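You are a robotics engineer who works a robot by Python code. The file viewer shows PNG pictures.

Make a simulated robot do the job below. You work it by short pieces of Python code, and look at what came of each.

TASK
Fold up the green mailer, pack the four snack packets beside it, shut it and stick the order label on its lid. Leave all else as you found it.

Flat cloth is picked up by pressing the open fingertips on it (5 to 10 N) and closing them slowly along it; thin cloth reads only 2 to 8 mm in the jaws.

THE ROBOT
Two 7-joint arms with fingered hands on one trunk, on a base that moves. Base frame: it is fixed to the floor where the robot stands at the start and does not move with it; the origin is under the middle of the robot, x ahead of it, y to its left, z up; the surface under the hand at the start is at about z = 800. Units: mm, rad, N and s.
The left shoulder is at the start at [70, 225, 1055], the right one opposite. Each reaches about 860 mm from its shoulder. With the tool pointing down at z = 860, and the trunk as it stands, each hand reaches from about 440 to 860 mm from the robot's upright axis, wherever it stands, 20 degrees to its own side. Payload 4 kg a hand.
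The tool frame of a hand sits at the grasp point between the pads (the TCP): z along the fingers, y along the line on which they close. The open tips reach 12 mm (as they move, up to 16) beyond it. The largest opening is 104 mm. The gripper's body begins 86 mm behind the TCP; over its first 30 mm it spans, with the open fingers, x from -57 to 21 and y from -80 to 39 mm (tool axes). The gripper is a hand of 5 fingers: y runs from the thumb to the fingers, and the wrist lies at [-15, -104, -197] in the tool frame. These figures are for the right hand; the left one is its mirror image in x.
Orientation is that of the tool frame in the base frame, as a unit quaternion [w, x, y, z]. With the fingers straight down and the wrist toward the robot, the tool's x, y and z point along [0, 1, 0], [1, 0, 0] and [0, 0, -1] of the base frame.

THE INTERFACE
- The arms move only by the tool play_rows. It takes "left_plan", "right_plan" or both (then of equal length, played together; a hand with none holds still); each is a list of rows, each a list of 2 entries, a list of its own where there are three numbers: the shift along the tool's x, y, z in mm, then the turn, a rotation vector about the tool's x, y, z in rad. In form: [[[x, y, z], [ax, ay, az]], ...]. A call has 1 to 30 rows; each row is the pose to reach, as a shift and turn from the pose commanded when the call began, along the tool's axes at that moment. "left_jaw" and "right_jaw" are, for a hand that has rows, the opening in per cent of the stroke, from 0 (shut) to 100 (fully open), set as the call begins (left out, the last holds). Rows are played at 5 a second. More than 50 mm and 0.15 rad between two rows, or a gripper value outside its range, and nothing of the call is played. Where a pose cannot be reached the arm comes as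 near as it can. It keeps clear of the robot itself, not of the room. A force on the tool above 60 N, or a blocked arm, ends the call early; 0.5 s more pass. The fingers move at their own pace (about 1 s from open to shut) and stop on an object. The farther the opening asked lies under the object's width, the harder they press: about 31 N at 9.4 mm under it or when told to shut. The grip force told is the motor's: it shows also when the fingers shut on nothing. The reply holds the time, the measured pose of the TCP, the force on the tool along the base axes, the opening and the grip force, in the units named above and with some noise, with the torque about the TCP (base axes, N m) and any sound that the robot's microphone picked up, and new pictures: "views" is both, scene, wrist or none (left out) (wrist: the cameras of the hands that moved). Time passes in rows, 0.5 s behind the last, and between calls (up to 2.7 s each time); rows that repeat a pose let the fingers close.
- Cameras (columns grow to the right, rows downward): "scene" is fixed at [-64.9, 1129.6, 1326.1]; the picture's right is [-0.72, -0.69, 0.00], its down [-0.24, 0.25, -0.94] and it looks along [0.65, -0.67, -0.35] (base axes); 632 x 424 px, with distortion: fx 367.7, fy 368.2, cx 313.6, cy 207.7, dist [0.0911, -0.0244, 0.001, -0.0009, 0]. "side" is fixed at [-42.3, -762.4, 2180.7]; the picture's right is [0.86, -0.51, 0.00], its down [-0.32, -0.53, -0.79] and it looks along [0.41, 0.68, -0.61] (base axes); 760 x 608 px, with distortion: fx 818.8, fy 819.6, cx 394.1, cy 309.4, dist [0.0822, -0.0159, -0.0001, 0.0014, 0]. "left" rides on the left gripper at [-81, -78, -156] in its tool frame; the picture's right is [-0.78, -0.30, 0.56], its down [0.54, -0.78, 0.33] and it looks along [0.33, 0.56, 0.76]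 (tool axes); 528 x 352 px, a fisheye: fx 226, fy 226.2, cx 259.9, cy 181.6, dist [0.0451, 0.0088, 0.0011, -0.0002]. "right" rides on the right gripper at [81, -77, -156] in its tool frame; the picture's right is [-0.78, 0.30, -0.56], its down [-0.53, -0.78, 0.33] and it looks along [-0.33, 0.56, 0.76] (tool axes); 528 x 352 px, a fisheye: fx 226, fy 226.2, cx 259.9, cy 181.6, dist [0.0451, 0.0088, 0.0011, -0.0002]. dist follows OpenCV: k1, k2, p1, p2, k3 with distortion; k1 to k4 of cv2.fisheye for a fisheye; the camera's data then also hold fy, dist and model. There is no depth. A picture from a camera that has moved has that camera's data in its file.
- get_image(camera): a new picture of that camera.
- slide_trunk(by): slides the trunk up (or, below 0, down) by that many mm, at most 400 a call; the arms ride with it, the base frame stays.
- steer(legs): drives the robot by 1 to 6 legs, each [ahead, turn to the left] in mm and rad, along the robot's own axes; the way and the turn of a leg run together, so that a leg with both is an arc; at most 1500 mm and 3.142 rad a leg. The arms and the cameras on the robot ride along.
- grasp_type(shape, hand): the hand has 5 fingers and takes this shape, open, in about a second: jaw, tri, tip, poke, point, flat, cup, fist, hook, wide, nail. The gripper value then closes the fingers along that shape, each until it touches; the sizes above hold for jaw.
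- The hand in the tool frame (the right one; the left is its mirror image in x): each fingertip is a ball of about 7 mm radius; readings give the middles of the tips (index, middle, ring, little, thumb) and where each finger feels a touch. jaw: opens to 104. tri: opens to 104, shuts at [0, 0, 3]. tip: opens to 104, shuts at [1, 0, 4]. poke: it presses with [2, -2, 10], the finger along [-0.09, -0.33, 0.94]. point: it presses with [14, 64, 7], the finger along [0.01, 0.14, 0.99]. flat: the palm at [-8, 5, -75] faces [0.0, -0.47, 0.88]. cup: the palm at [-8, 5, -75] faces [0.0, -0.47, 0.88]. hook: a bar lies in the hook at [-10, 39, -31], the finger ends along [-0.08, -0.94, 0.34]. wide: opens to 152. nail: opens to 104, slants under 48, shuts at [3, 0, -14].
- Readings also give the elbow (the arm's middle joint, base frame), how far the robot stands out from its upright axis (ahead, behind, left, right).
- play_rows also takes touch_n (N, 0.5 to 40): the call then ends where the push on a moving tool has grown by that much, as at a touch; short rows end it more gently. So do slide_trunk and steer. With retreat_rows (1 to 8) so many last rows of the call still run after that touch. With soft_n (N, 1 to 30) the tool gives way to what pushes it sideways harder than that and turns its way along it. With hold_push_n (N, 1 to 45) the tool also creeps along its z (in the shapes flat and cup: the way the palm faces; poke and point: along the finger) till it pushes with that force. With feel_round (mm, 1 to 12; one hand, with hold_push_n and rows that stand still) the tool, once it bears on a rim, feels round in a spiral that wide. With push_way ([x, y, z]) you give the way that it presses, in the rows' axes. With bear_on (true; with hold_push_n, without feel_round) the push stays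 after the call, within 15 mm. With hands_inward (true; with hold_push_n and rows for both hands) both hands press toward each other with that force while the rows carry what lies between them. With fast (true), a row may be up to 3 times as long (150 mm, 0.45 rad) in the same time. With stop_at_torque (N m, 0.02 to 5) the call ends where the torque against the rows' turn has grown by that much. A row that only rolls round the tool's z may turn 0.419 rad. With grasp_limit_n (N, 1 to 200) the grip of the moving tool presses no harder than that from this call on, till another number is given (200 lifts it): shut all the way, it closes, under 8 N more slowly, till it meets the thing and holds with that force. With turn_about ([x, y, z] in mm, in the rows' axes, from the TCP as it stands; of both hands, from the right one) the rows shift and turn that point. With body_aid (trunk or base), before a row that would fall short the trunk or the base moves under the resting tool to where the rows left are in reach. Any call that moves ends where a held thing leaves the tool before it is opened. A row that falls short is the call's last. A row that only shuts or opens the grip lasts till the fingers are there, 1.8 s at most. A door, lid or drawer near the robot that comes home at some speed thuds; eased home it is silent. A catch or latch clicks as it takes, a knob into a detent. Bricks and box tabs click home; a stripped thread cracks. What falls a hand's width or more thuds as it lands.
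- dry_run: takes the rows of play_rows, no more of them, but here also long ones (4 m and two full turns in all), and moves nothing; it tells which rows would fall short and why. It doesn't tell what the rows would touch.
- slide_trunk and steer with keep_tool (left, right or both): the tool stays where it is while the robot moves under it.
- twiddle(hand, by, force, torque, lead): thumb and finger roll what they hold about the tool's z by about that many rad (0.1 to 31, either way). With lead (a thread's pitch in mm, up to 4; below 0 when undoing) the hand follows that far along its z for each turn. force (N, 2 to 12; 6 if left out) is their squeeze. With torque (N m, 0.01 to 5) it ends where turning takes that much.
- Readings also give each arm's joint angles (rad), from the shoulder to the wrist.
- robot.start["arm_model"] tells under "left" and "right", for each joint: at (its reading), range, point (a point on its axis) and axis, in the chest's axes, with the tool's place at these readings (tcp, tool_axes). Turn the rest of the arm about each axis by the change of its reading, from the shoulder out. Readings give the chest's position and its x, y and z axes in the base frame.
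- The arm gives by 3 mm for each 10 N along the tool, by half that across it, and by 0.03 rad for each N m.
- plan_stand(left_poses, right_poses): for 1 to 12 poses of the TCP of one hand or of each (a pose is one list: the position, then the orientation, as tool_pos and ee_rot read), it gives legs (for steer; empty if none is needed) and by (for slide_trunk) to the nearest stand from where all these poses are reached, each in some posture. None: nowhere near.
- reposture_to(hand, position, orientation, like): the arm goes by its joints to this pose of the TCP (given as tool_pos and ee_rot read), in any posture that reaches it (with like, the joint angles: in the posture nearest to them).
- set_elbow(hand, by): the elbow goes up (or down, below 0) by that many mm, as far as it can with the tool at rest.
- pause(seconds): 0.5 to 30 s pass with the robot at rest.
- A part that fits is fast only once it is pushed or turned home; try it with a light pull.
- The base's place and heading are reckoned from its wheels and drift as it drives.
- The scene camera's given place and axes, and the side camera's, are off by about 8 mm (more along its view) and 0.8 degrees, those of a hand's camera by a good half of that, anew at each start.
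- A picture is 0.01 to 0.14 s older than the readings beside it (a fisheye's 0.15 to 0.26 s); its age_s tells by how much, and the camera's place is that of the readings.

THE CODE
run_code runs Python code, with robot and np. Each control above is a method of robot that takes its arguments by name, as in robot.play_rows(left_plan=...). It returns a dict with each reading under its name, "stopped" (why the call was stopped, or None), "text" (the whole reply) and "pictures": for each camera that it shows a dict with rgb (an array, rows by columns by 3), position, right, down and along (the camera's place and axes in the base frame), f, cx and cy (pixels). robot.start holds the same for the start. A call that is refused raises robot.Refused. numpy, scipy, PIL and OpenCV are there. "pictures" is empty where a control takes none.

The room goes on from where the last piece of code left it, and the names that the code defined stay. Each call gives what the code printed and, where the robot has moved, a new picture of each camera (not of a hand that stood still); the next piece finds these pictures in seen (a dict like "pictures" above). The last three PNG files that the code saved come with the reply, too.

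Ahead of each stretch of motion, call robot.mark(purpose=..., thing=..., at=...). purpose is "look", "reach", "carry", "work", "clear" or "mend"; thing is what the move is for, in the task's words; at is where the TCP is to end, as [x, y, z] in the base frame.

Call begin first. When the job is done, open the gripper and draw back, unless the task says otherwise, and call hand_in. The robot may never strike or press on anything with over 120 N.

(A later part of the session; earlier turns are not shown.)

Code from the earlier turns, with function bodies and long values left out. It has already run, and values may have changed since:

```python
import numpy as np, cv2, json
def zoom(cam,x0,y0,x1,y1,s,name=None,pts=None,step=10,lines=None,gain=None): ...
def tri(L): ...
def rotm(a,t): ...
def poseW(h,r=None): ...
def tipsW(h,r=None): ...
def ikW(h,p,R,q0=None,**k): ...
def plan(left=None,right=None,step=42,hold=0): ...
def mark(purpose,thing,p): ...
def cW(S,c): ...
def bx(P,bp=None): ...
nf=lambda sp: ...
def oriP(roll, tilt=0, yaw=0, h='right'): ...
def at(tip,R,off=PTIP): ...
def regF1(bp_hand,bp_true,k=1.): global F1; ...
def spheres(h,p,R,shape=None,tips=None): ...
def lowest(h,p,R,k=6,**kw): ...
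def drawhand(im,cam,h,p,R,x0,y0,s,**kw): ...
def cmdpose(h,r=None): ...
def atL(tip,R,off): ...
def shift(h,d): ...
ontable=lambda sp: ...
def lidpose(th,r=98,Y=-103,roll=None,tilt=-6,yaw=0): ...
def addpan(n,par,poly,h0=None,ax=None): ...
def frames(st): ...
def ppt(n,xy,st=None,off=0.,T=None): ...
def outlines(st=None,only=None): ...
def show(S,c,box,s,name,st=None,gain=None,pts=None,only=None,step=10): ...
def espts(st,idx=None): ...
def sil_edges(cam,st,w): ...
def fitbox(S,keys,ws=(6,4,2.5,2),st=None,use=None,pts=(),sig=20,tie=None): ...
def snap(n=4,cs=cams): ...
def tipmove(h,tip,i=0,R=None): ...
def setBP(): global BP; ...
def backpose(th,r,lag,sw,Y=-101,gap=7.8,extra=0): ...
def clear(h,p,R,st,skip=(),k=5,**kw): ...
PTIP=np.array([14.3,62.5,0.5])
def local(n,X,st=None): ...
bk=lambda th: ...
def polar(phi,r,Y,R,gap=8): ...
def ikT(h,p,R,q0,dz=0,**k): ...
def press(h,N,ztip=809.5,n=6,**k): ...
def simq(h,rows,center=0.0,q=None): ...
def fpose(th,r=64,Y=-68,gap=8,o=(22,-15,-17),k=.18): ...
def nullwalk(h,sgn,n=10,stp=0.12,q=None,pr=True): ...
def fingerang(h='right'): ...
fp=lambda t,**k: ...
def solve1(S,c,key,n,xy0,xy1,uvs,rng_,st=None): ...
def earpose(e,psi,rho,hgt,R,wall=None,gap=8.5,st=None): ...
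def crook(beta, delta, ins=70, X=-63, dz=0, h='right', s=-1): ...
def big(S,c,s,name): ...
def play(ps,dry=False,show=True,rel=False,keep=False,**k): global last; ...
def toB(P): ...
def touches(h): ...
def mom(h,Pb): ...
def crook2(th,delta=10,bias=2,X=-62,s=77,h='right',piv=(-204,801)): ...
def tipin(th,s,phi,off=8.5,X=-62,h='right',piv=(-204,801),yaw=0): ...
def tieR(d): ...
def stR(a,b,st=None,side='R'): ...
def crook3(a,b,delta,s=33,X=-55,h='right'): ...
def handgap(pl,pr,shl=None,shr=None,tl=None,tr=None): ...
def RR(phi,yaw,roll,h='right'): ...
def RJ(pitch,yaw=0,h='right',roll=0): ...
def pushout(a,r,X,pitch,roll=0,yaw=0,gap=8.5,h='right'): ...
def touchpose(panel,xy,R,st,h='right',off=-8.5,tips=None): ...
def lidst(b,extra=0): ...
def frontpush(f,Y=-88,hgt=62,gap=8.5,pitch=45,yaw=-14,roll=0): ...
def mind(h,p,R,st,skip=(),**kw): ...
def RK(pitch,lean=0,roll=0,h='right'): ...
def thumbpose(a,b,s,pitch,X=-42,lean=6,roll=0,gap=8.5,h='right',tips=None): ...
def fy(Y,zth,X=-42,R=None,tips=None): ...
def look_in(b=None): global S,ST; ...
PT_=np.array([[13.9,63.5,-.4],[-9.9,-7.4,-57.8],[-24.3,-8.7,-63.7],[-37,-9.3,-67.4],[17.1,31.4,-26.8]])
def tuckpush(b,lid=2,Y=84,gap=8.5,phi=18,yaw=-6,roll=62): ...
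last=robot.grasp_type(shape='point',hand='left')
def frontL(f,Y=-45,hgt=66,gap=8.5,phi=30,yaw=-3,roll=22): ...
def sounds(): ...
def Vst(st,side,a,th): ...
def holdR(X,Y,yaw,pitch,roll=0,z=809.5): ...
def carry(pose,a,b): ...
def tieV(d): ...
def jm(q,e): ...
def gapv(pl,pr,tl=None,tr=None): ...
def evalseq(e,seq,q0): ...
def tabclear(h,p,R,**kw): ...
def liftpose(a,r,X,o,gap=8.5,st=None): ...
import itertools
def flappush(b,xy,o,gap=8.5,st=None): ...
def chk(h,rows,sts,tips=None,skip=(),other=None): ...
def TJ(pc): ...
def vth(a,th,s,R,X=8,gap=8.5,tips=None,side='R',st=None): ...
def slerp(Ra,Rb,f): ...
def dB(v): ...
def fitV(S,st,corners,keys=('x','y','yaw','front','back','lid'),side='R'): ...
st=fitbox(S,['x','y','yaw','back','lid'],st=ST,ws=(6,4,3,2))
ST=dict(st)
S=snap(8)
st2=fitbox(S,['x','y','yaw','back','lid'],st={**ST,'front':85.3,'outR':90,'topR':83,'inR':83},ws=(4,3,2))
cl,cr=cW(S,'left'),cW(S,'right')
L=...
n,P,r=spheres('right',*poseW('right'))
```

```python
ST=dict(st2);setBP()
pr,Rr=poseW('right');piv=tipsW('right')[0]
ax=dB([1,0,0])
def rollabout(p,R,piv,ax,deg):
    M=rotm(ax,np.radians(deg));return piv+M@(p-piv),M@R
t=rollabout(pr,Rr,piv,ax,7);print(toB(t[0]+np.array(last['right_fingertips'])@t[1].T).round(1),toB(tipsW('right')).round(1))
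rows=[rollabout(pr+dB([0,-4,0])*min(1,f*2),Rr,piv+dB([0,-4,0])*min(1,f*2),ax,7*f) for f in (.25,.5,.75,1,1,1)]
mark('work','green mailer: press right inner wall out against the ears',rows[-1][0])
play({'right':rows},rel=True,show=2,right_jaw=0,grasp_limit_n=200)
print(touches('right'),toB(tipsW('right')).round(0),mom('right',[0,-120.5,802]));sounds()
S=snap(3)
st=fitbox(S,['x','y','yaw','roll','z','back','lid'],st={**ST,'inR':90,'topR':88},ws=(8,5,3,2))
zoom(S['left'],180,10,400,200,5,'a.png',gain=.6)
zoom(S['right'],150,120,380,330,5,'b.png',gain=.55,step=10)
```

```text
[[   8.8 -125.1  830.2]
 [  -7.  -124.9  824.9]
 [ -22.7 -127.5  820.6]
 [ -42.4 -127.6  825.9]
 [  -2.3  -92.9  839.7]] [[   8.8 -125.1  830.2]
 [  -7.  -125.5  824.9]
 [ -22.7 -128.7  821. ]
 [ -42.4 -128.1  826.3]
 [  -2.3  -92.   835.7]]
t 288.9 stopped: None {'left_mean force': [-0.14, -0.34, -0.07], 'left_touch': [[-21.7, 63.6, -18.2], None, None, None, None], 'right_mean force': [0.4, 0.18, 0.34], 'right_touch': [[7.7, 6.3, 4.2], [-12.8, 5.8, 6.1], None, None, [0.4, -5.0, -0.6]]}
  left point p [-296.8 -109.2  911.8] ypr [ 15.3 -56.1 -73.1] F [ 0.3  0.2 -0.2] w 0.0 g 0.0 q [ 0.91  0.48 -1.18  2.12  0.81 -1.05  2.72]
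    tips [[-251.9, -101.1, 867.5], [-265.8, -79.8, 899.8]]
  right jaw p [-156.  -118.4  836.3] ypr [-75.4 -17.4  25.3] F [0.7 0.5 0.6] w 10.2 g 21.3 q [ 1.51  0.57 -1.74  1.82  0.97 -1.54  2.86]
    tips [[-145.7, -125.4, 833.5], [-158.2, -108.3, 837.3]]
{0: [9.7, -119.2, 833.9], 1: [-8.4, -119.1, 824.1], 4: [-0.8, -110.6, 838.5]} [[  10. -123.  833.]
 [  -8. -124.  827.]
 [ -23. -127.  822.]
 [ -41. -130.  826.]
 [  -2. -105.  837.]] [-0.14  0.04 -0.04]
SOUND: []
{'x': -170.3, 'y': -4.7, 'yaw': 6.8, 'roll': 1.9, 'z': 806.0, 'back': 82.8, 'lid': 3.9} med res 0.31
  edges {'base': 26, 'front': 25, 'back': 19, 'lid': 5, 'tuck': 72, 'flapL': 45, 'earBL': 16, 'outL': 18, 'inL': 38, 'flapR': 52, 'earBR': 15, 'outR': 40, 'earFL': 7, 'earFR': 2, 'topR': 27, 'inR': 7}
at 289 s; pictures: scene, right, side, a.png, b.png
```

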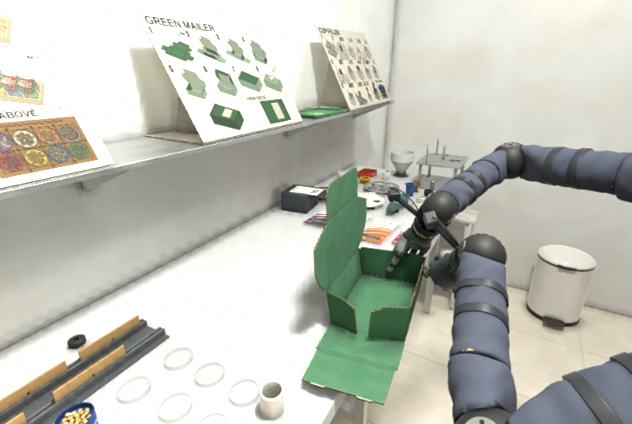

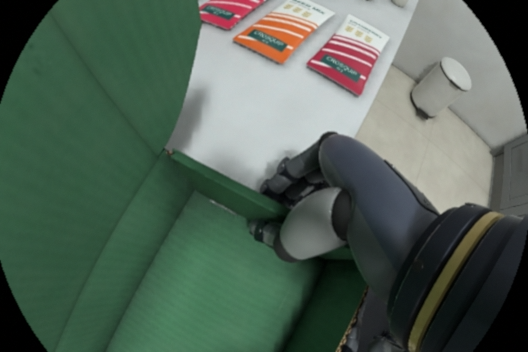

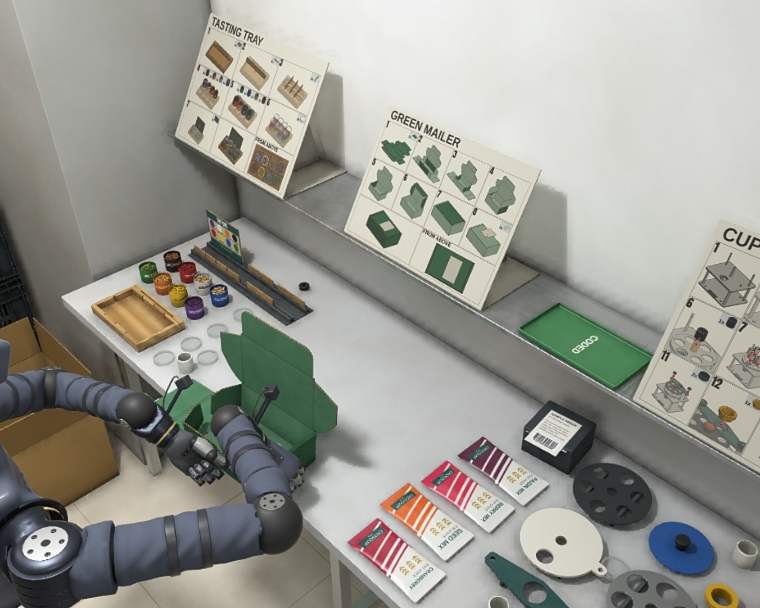

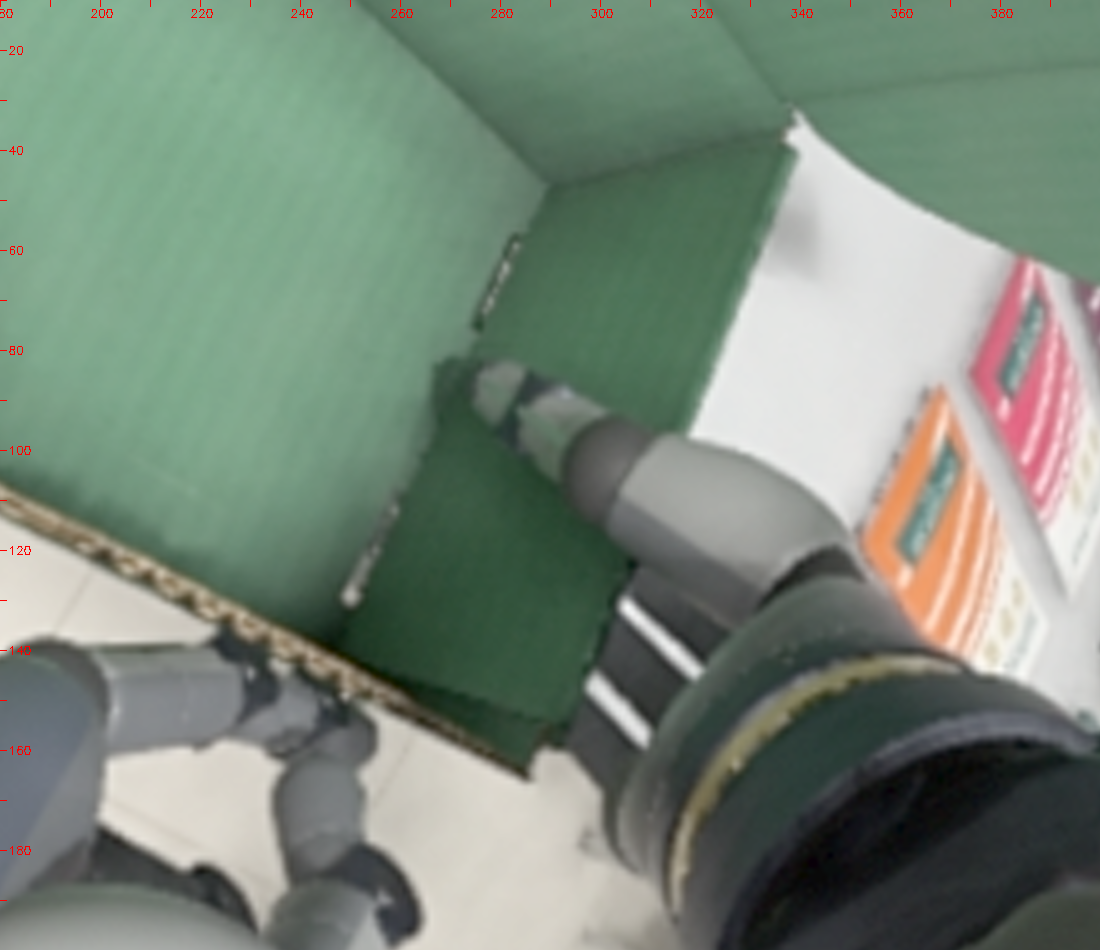

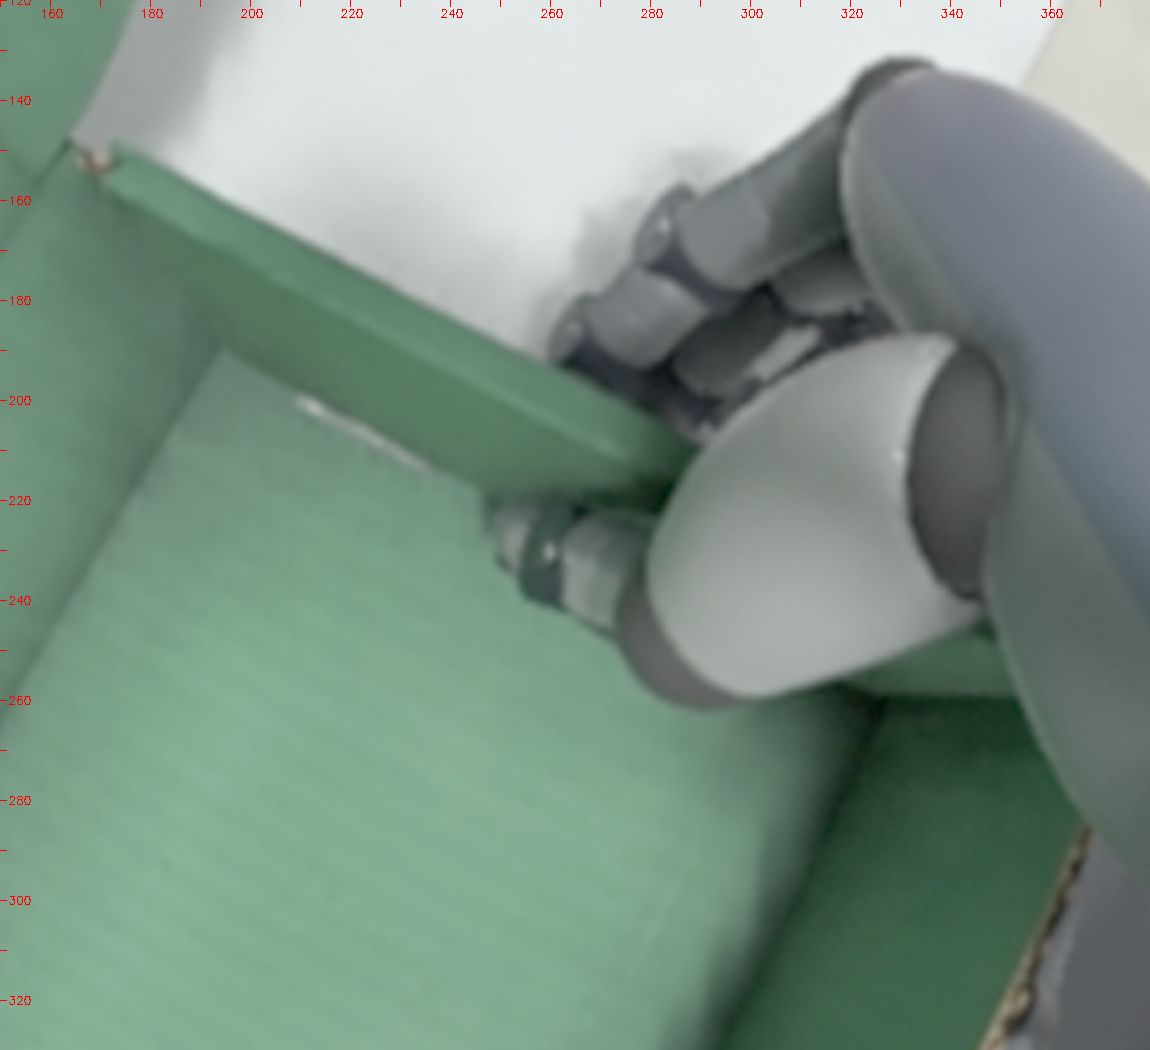

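```python
st.update(roll=-.15,z=801.3);ST=dict(st);setBP()
pr,Rr=poseW('right');piv=tipsW('right')[0];ax=dB([1,0,0])
rows=[rollabout(pr+[0,0,-3*f],Rr,piv+[0,0,-3*f],ax,-9*f) for f in (.3,.6,.85,1,1,1)]
mark('work','green mailer: press right tabs into their slots',rows[-1][0])
play({'right':rows},rel=True,show=2)
print(touches('right'),toB(tipsW('right')).round(0),mom('right',[0,-120.5,802]));sounds();print(last['text'][:300])
S=snap(4)
st=fitbox(S,['x','y','yaw','roll','z','back','lid'],st={**ST,'inR':90,'topR':88},ws=(8,5,3,2))
zoom(S['left'],220,20,360,180,7,'a.png',gain=.6)
zoom(S['right'],150,120,380,330,5,'b.png',gain=.55,step=10)
```

```text
t 290.6 stopped: None {'left_mean force': [-1.45, -0.39, -0.54], 'left_touch': [[-19.9, 62.6, -18.5], None, None, None, None], 'right_mean force': [0.55, 0.46, 1.4], 'right_touch': [[8.3, 5.6, 4.8], [-10.9, 4.8, 4.6], [-27.0, 3.0, -0.2], None, [2.2, -4.7, 1.7]]}
  left point p [-297.  -109.3  911.7] ypr [ 15.4 -56.3 -73. ] F [-0.4  0.2 -1.2] w 96.0 g 0.1 q [ 0.91  0.48 -1.18  2.12  0.81 -1.05  2.72]
    tips [[-251.5, -100.6, 867.4], [-266.1, -79.8, 899.7]]
  right jaw p [-157.2 -119.3  833.4] ypr [-75.9  -8.5  23.9] F [ 0.4 -0.6  0.9] w 5.7 g 21.9 q [ 1.52  0.48 -1.78  1.78  0.93 -1.67  2.87]
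    tips [[-146.7, -126.3, 831.2], [-157.0, -110.1, 833.1]]
{0: [9.6, -119.5, 831.6], 1: [-8.1, -119.8, 824.2], 2: [-24.9, -119.8, 822.3], 4: [1.6, -110.3, 833.4]} [[   9. -124.  831.]
 [  -8. -125.  825.]
 [ -25. -127.  822.]
 [ -43. -128.  826.]
 [   1. -106.  833.]] [-0.09 -0.02 -0.02]
SOUND: []
clock: 290.6
left_tool_pos: [234.2, 349.9, 911.7]
left_ee_rot: [0.259, 0.119, 0.753, -0.593]
left_contact_force: [-0.4, 0.1, -1.2]
left_mean force: [-1.45, -0.39, -0.54]
left_moment: [0.01, 0.05, 0.03]
left_width: 96.0
left_gripper_force: 0.1
left_shape: point
left_fingertips: [[-14.3, 62.5, -0.5], 
{'x': -167.9, 'y': -4.6, 'yaw': 6.4, 'roll': -0.3, 'z': 800.5, 'back': 84.1, 'lid': 5.3} med res 0.32
  edges {'base': 34, 'front': 32, 'back': 19, 'lid': 6, 'tuck': 66, 'flapL': 44, 'earBL': 15, 'inL': 46, 'flapR': 46, 'earBR': 15, 'outR': 45, 'earFL': 5, 'outL': 19, 'earFR': 5, 'topR': 29, 'inR': 11}
at 291 s; pictures: scene, right, left, side, a.png, b.png
```

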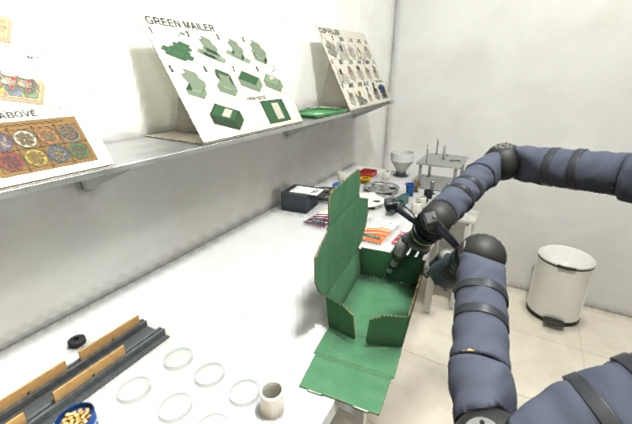

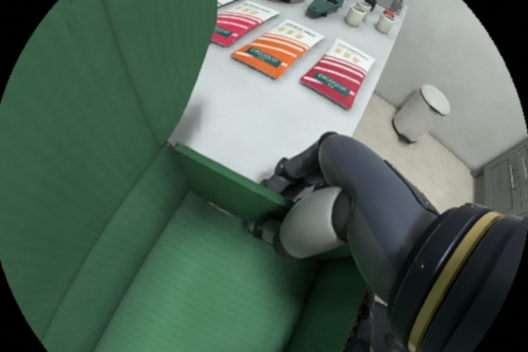

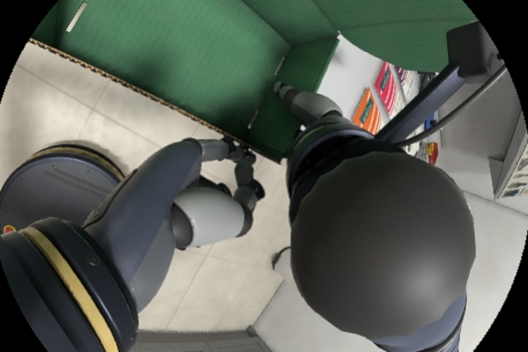

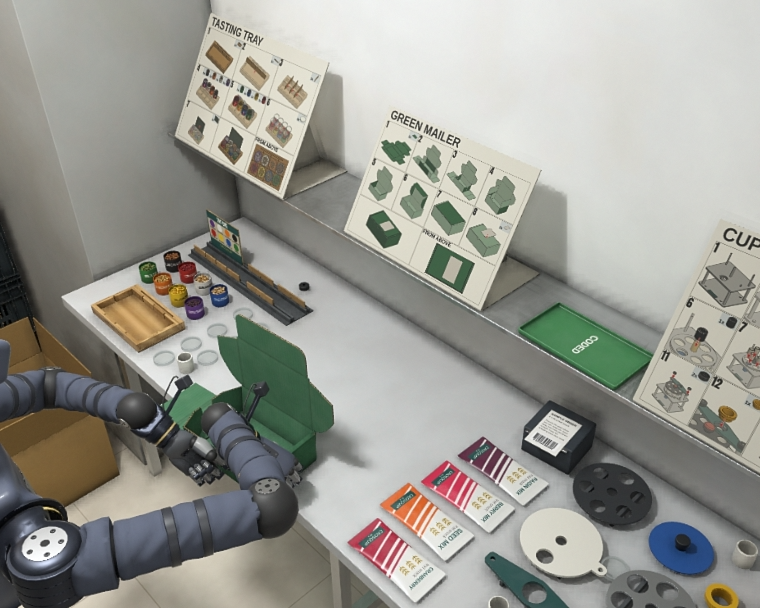

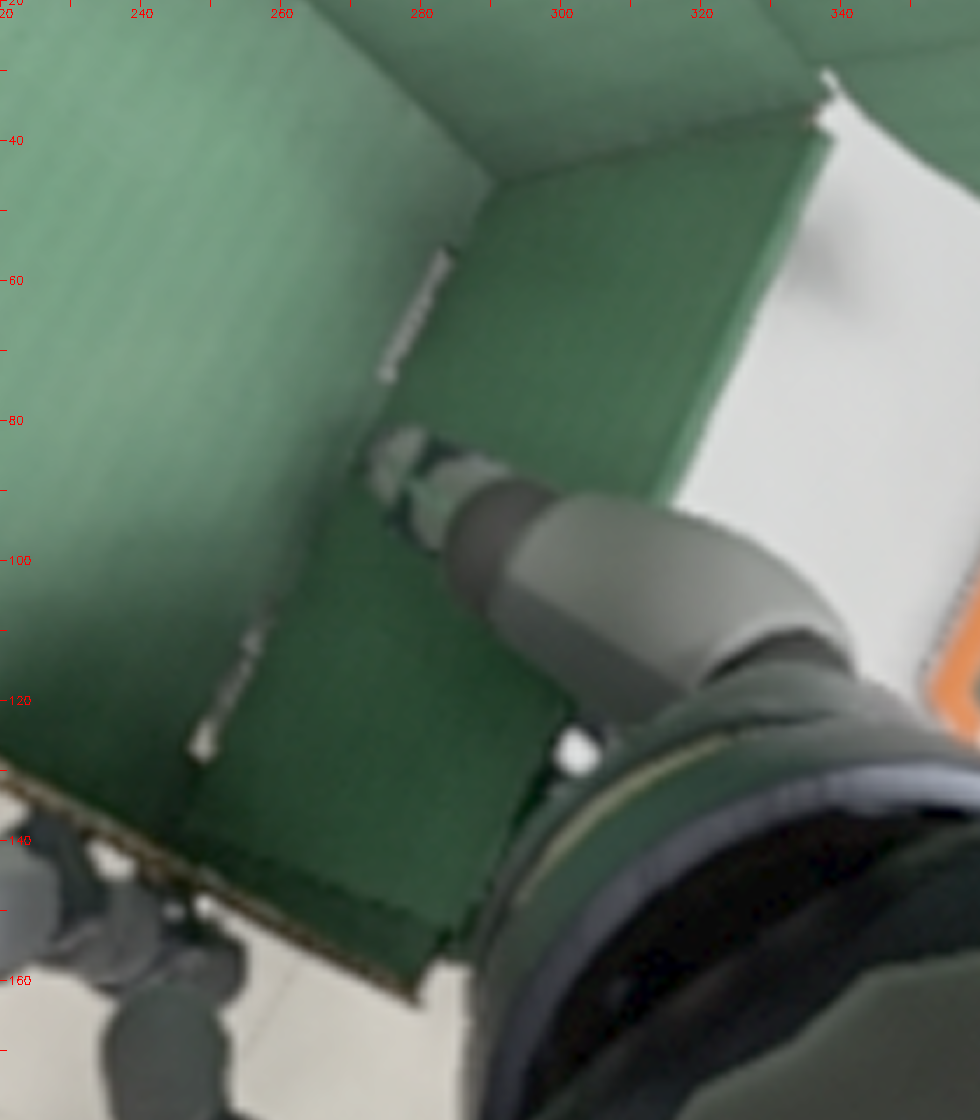

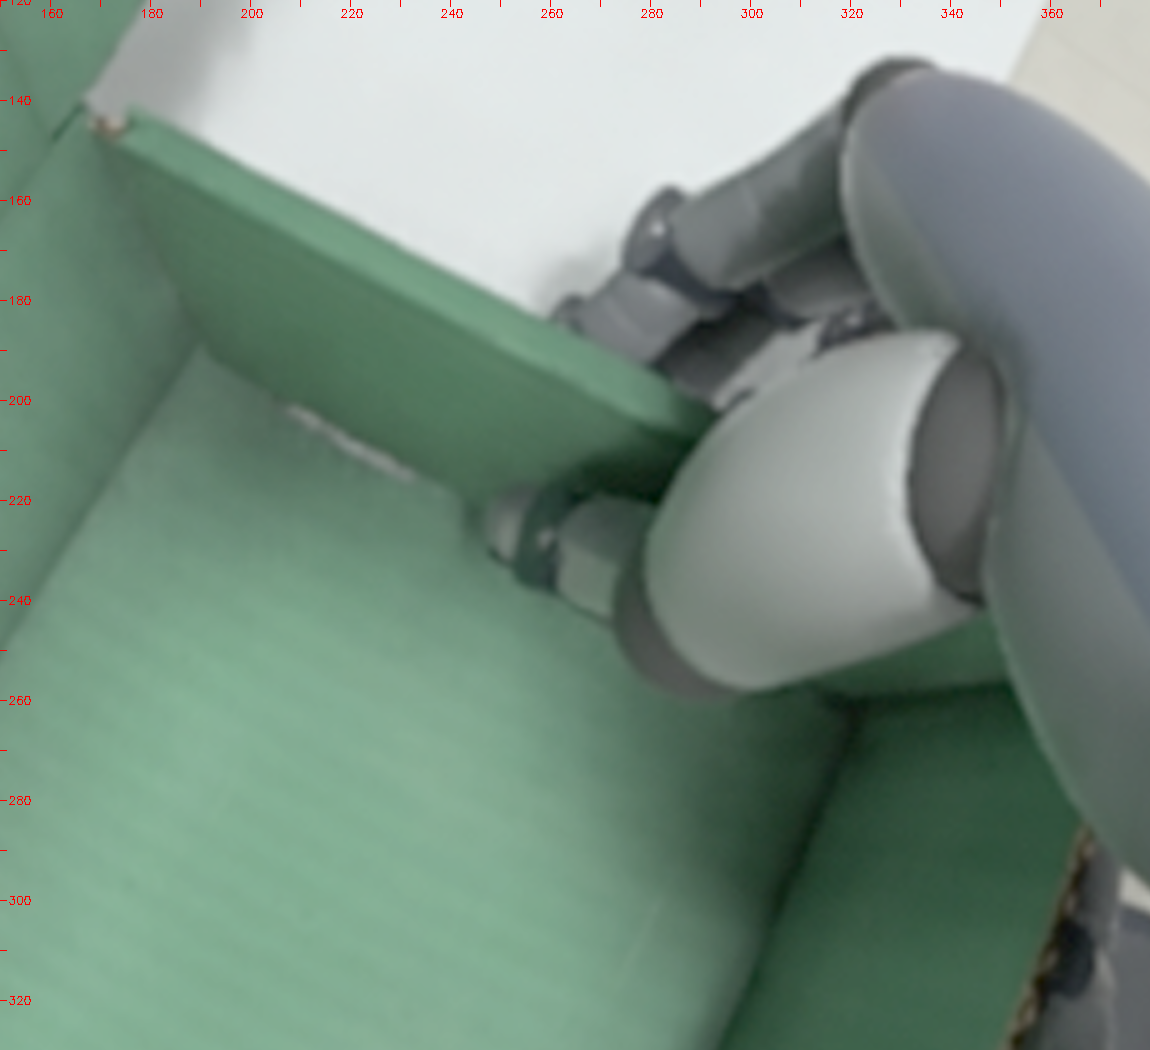

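```python
st.update(roll=-.15,z=801.3,front=85,topR=90,inR=90);ST=dict(st);setBP()
prR=poseW('right');qL=np.array(last['left_joint angles'])
out=[]
for X in (58,45,-66):
  for o in itertools.product((15,25,35,45,55),(-30,-15,0,15),(0,20,40,60)):
    p,R=atL(bx([X,-115,890.5]),RR(*o,'left'),PTIP)
    g=gapv((p,R),prR,tl=PT_)
    if g<4: continue
    c=mind('left',p,R,ST,tips=PT_,skip=[('tip0','topR'),('tip0','inR'),('tip0','outR'),('tip0','earBR'),('tip0','earFR'),('f0','topR'),('f0','inR'),('f0','outR'),('f0','earBR'),('f0','earFR')])
    if c[0]<2: continue
    q,e,_,_=ikW('left',p,R,qL)
    out.append((min(g,c[0]),X,o,round(jm(q,e),2),q,handgap((p,R),prR,tl=PT_),c))
out.sort(key=lambda a:-a[0])
for x in out[:25]: print(round(x[0]),x[1:6],x[6][1],round(x[6][0]))
```

```text
20 (45, (15, 0, 60), 0.79, array([ 0.95,  0.39, -1.09,  1.66,  1.02, -0.74,  1.9 ]), 'f1/th 20') f0/lid 30
18 (45, (15, 0, 40), 0.74, array([ 1.03,  0.34, -1.06,  1.58,  1.2 , -0.92,  2.1 ]), 'f2/wrist 18') cam/tuck 22
18 (45, (25, 15, 60), 0.75, array([ 1.16,  0.35, -1.16,  1.43,  1.51, -0.96,  1.49]), 'th/cam 36') palm/lid 18
18 (45, (15, 15, 60), 0.78, array([ 1.04,  0.37, -1.08,  1.44,  1.6 , -0.84,  1.34]), 'f1/th 40') palm/lid 18
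17 (58, (25, 0, 60), 0.74, array([ 1.08,  0.34, -1.14,  1.6 ,  1.03, -0.91,  1.92]), 'wrist/wrist 20') f0/lid 17
17 (58, (15, 0, 60), 0.79, array([ 0.98,  0.38, -1.11,  1.61,  1.07, -0.72,  1.86]), 'f2/th 28') f0/lid 17
12 (45, (25, 0, 60), 0.75, array([ 1.05,  0.35, -1.13,  1.66,  0.99, -0.94,  1.96]), 'wrist/wrist 12') f0/lid 30
11 (45, (35, 15, 60), 0.69, array([ 1.28,  0.29, -1.24,  1.39,  1.47, -1.09,  1.59]), 'wrist/cam 11') palm/lid 18
9 (58, (15, 0, 40), 0.73, array([ 1.06,  0.33, -1.07,  1.53,  1.25, -0.9 ,  2.06]), 'f2/th 29') cam/tuck 9
8 (45, (25, 0, 40), 0.69, array([ 1.15,  0.29, -1.13,  1.55,  1.17, -1.08,  2.18]), 'wrist/wrist 8') cam/tuck 23
8 (45, (15, 0, 0), 0.62, array([ 1.22,  0.23, -1.09,  1.22,  1.68, -1.14,  2.39]), 'wrist/cam 16') wrist/tuck 8
6 (58, (25, 0, 40), 0.68, array([ 1.17,  0.28, -1.14,  1.49,  1.21, -1.06,  2.14]), 'wrist/cam 6') cam/tuck 10
5 (58, (35, 15, 60), 0.67, array([ 1.29,  0.27, -1.24,  1.32,  1.49, -1.09,  1.54]), 'wrist/cam 12') palm/lid 5
5 (-66, (15, -30, 60), 0.38, array([ 0.28, -0.03, -0.97,  2.07, -0.3 , -1.23,  2.29]), 'thtip/wrist 5') f0/front 8
5 (58, (15, -15, 20), 0.48, array([ 0.88,  0.14, -0.8 ,  1.58,  0.87, -1.19,  2.52]), 'wrist/wrist 5') cam/tuck 12
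5 (58, (25, 15, 60), 0.73, array([ 1.17,  0.32, -1.15,  1.37,  1.53, -0.97,  1.44]), 'wrist/cam 37') palm/lid 5
5 (58, (15, 15, 60), 0.75, array([ 1.04,  0.35, -1.06,  1.37,  1.62, -0.86,  1.29]), 'f1/th 49') palm/lid 5
4 (58, (35, 0, 60), 0.69, array([ 1.2 ,  0.29, -1.22,  1.56,  1.04, -1.07,  1.96]), 'wrist/wrist 4') f0/lid 17
at 291 s; pictures: none, as the robot has not moved
```

```python
pl,Rl=poseW('left');RP=RR(20,4,60,'left')
wayP=[(pl+dB([-10,22,14]),Rl),atL(bx([-85,-15,930]),RR(18,0,42,'left'),PTIP),atL(bx([-20,-12,950]),RR(19,2,52,'left'),PTIP),atL(bx([42,-50,935]),RP,PTIP),atL(bx([50,-116,899]),RP,PTIP)]
psP=plan(left=wayP,step=40)
chk('left',psP['left'],ST,tips=PT_)
print(handgap(psP['left'][-1],poseW('right'),tl=PT_))
n,P,r=spheres('left',*psP['left'][-1],tips=PT_)
pr,Rr=poseW('right');stalk=pr+np.linspace([-15,-104,-197],[81,-77,-160],8)@Rr.T
for p,R in psP['left']:
    n,P,r=spheres('left',p,R,tips=PT_);print(round((np.linalg.norm(P[:,None]-stalk[None],axis=2)-r[:,None]-12).min()),end=' ')
```

```text
0 [-102.  -72.  875.] jm 0.27 f0/front 10 hands 26 (92, 291)
1 [-100.  -47.  895.] jm 0.28 tip0/front 14 hands 27 (108, 271)
2 [-90. -21. 920.] jm 0.27 tip0/front 34 hands 27 (127, 248)
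3 [-67. -10. 938.] jm 0.32 tip0/front 54 hands 28 (136, 226)
4 [-26. -10. 948.] jm 0.45 f3/front 63 hands 38 (141, 198)
5 [ 11. -23. 948.] jm 0.60 f0/lid 64 hands 51 (140, 186)
6 [ 40. -45. 937.] jm 0.74 f0/lid 35 hands 44 (125, 176)
7 [ 51. -77. 918.] jm 0.83 f0/lid 24 hands 40 (107, 183)
8 [  52. -102.  905.] jm 0.83 tip0/topR 19 hands 33 (94, 204)
9 [  51. -115.  898.] jm 0.79 tip0/inR 10 hands 29 (87, 216)
[ 1.09  0.39 -1.17  1.6   1.2  -0.8   1.81]
f2/th 29
70 67 63 64 66 61 53 48 45 43
at 291 s; pictures: none, as the robot has not moved
```

```python
pr,Rr=poseW('right')
mark('reach','green mailer: top of the right side wall',wayP[-1][0])
play({'left':psP['left'],'right':[(pr,Rr)]*len(psP['left'])},rel=True,show=2,right_jaw=0,grasp_limit_n=7)
print(touches('right'),toB(tipsW('left'))[0]);sounds()
S=snap(4)
st=fitbox(S,['x','y','yaw','back','lid'],st=ST,ws=(6,4,3,2))
show(S,'left',(130,60,400,300),4,'a.png',st=st,gain=.6,only=['topR','outR'])
zoom(S['right'],120,100,380,330,4.5,'b.png',gain=.55,step=10)
```

```text
t 293.1 stopped: None {'right_touch': [[6.4, 3.8, 5.0], [-10.0, 3.5, 4.7], None, None, [0.7, -5.8, 2.5]]}
  left point p [-164.6 -112.   920.1] ypr [  0.9 -33.5 -69.6] F [-1.3 -0.5  0.6] w 96.0 g 0.2 q [ 1.08  0.38 -1.16  1.6   1.18 -0.8   1.81]
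    tips [[-104.9, -115.5, 896.9], [-124.9, -92.6, 924.5]]
  right jaw p [-156.9 -118.8  833.5] ypr [-75.8  -8.8  23.9] F [-0.7 -0.8  0.5] w 6.9 g 5.1 q [ 1.52  0.48 -1.78  1.78  0.93 -1.66  2.87]
    tips [[-147.8, -126.2, 830.9], [-158.0, -106.7, 832.4]]
{0: [6.5, -117.1, 831.0], 1: [-8.6, -117.9, 824.7], 4: [-0.9, -108.5, 832.4]} [  50.33 -117.27  896.88]
SOUND: []
{'x': -167.4, 'y': -1.6, 'yaw': 6.1, 'back': 84.7, 'lid': 5.2} med res 0.26
  edges {'base': 25, 'front': 22, 'back': 18, 'lid': 7, 'tuck': 68, 'flapL': 42, 'earBL': 10, 'inL': 45, 'flapR': 45, 'earBR': 11, 'outR': 16, 'earFL': 2, 'outL': 18, 'topR': 2, 'inR': 1}
at 293 s; pictures: scene, left, side, a.png, b.png
```

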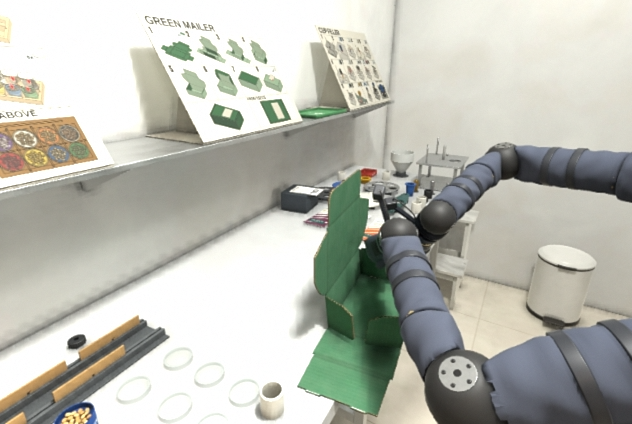

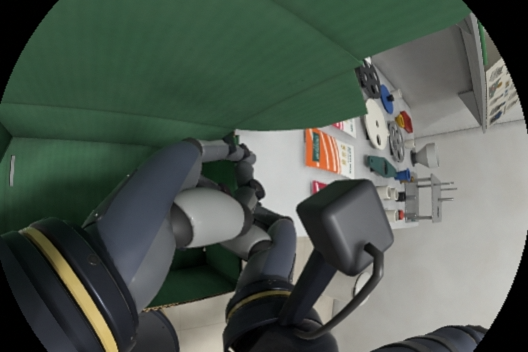

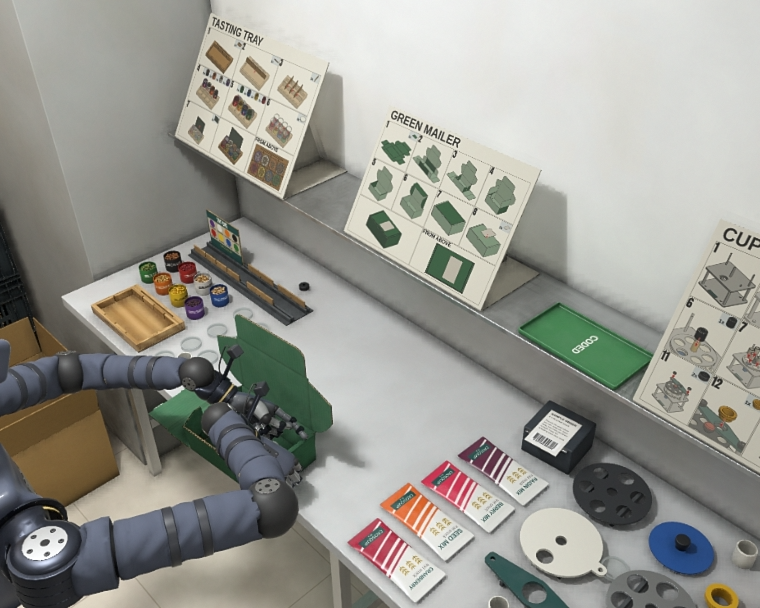

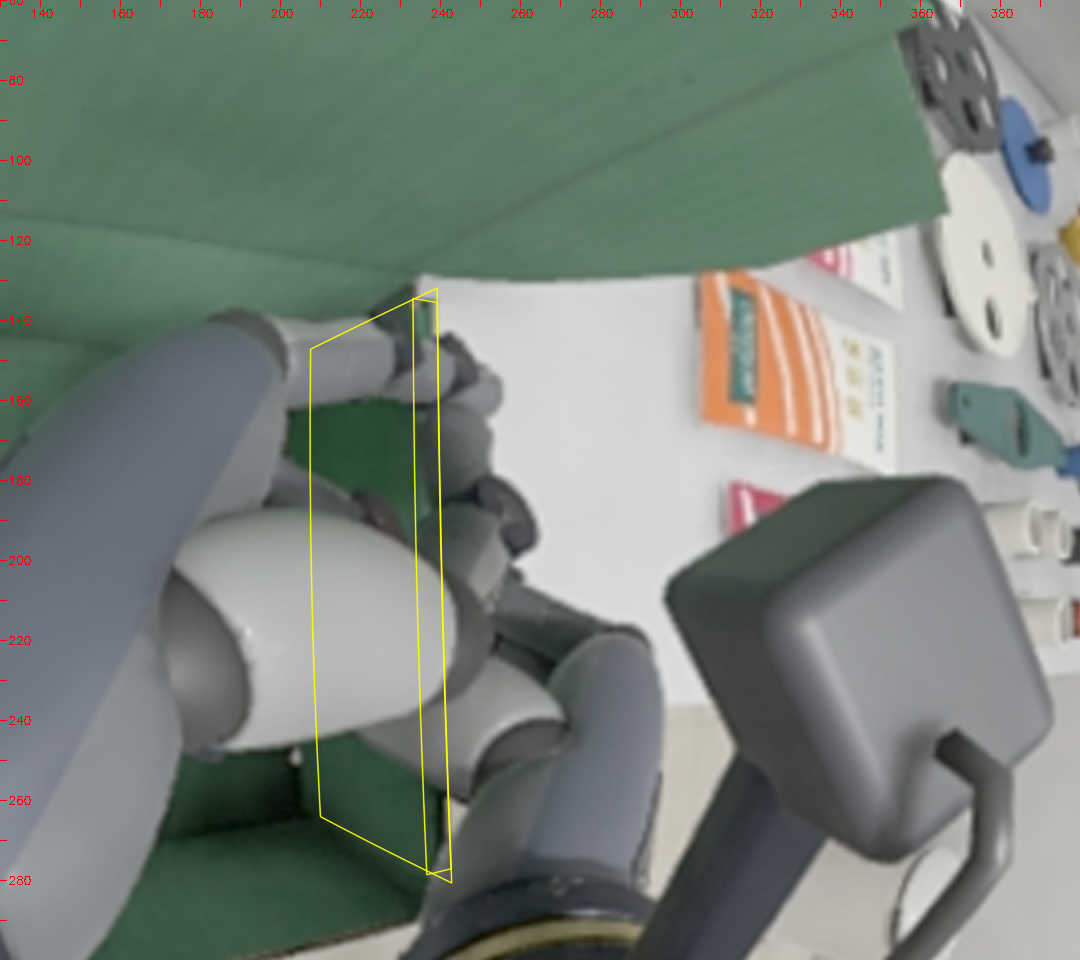

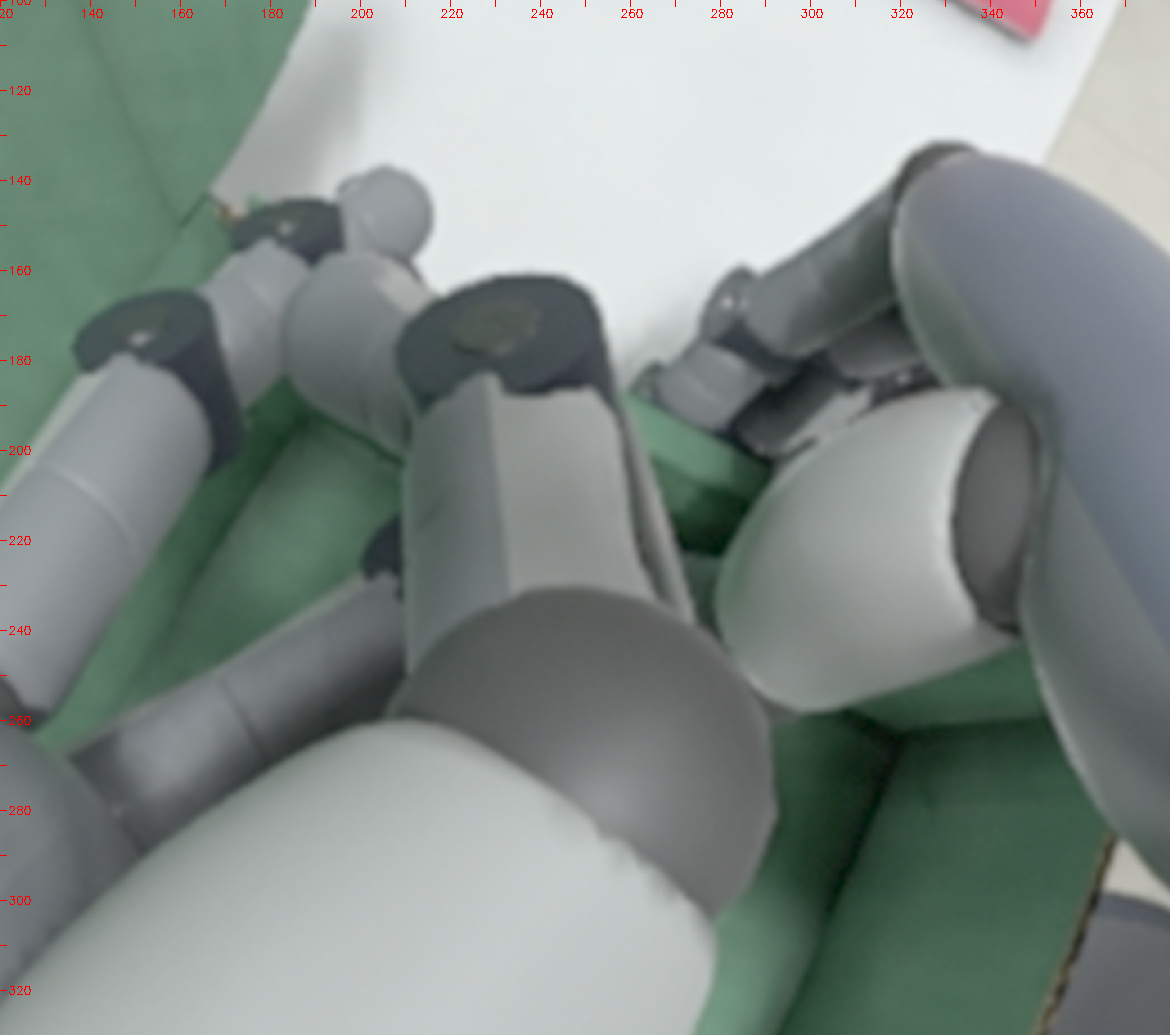

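```python
ST=dict(st);setBP()
pl,Rl=poseW('left');tg=pl+dB([0,5,-7])
mark('work','green mailer: press right top down',tg)
play({'left':[(pl+dB([0,5,-3]),Rl)]+[(tg,Rl)]*8},rel=True,show=2,hold_push_n=18,push_way=[float(v) for v in Rl.T@[0,0,-1]])
print(touches('left'),touches('right'));sounds();print(last['text'][-500:])
S=snap(4)
st=fitbox(S,['x','y','yaw','back','lid'],st=ST,ws=(6,4,3,2))
zoom(S['left'],130,60,400,300,4,'a.png',gain=.6)
zoom(S['right'],120,100,380,330,4.5,'b.png',gain=.55,step=10)
```

```text
t 295.4 stopped: None {'left_mean force': [-0.93, -0.57, 13.84], 'left_touch': [[-14.1, 65.2, -3.0], None, None, None, None], 'right_mean force': [2.52, 0.53, 0.17], 'right_touch': [[5.8, 5.4, 5.5], [-10.2, 2.9, 4.5], None, None, [0.8, -6.1, 1.7]]}
  left point p [-167.3 -109.5  903.7] ypr [  0.1 -30.7 -70.5] F [-3.7 -1.1 19.3] w 0.0 g 0.0 q [ 1.03  0.4  -1.17  1.6   1.15 -0.74  1.76]
    tips [[-107.0, -116.2, 887.7], [-127.7, -90.4, 909.8]]
  right jaw p [-156.9 -119.   833.4] ypr [-76.   -8.6  24. ] F [ 3.6 -0.3 -1.2] w 5.1 g 7.0 q [ 1.52  0.48 -1.78  1.77  0.93 -1.66  2.87]
    tips [[-149.4, -126.4, 830.5], [-157.6, -108.1, 832.5]]
{0: [51.5, -115.8, 882.7]} {0: [6.1, -121.7, 830.0], 1: [-9.2, -120.5, 824.8], 4: [-1.5, -111.5, 833.1]}
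SOUND: []
ght_touch: [[5.8, 5.4, 5.5], [-10.2, 2.9, 4.5], -, -, [0.8, -6.1, 1.7]]
right_joint angles: [1.515, 0.476, -1.785, 1.773, 0.93, -1.66, 2.866]
right_elbow: [235.8, 96.6, 1091.2]
left joints allow a turn about the tool's z of: [0.524, -1.92]
trunk travel left (down, up): [-607.0, 333.0]
robot x, y, heading: [-219.1, 349.8, 0.256]
stands out: [637.0, 270.0, 410.0, 426.0]
chest position: [-218.2, 348.9, 1113.5]
chest axes: [[0.9673, 0.2538, 0.002], [-0.2538, 0.9673, -0.0002], [-0.002, -0.0003, 1.0]]
{'x': -167.5, 'y': -2.2, 'yaw': 6.0, 'back': 84.7, 'lid': 5.3} med res 0.29
  edges {'base': 25, 'front': 24, 'back': 19, 'lid': 7, 'tuck': 71, 'flapL': 40, 'earBL': 12, 'outL': 19, 'inL': 39, 'flapR': 53, 'earBR': 11, 'outR': 25, 'earFL': 3, 'inR': 1, 'topR': 8}
at 295 s; pictures: scene, left, side, a.png, b.png
```

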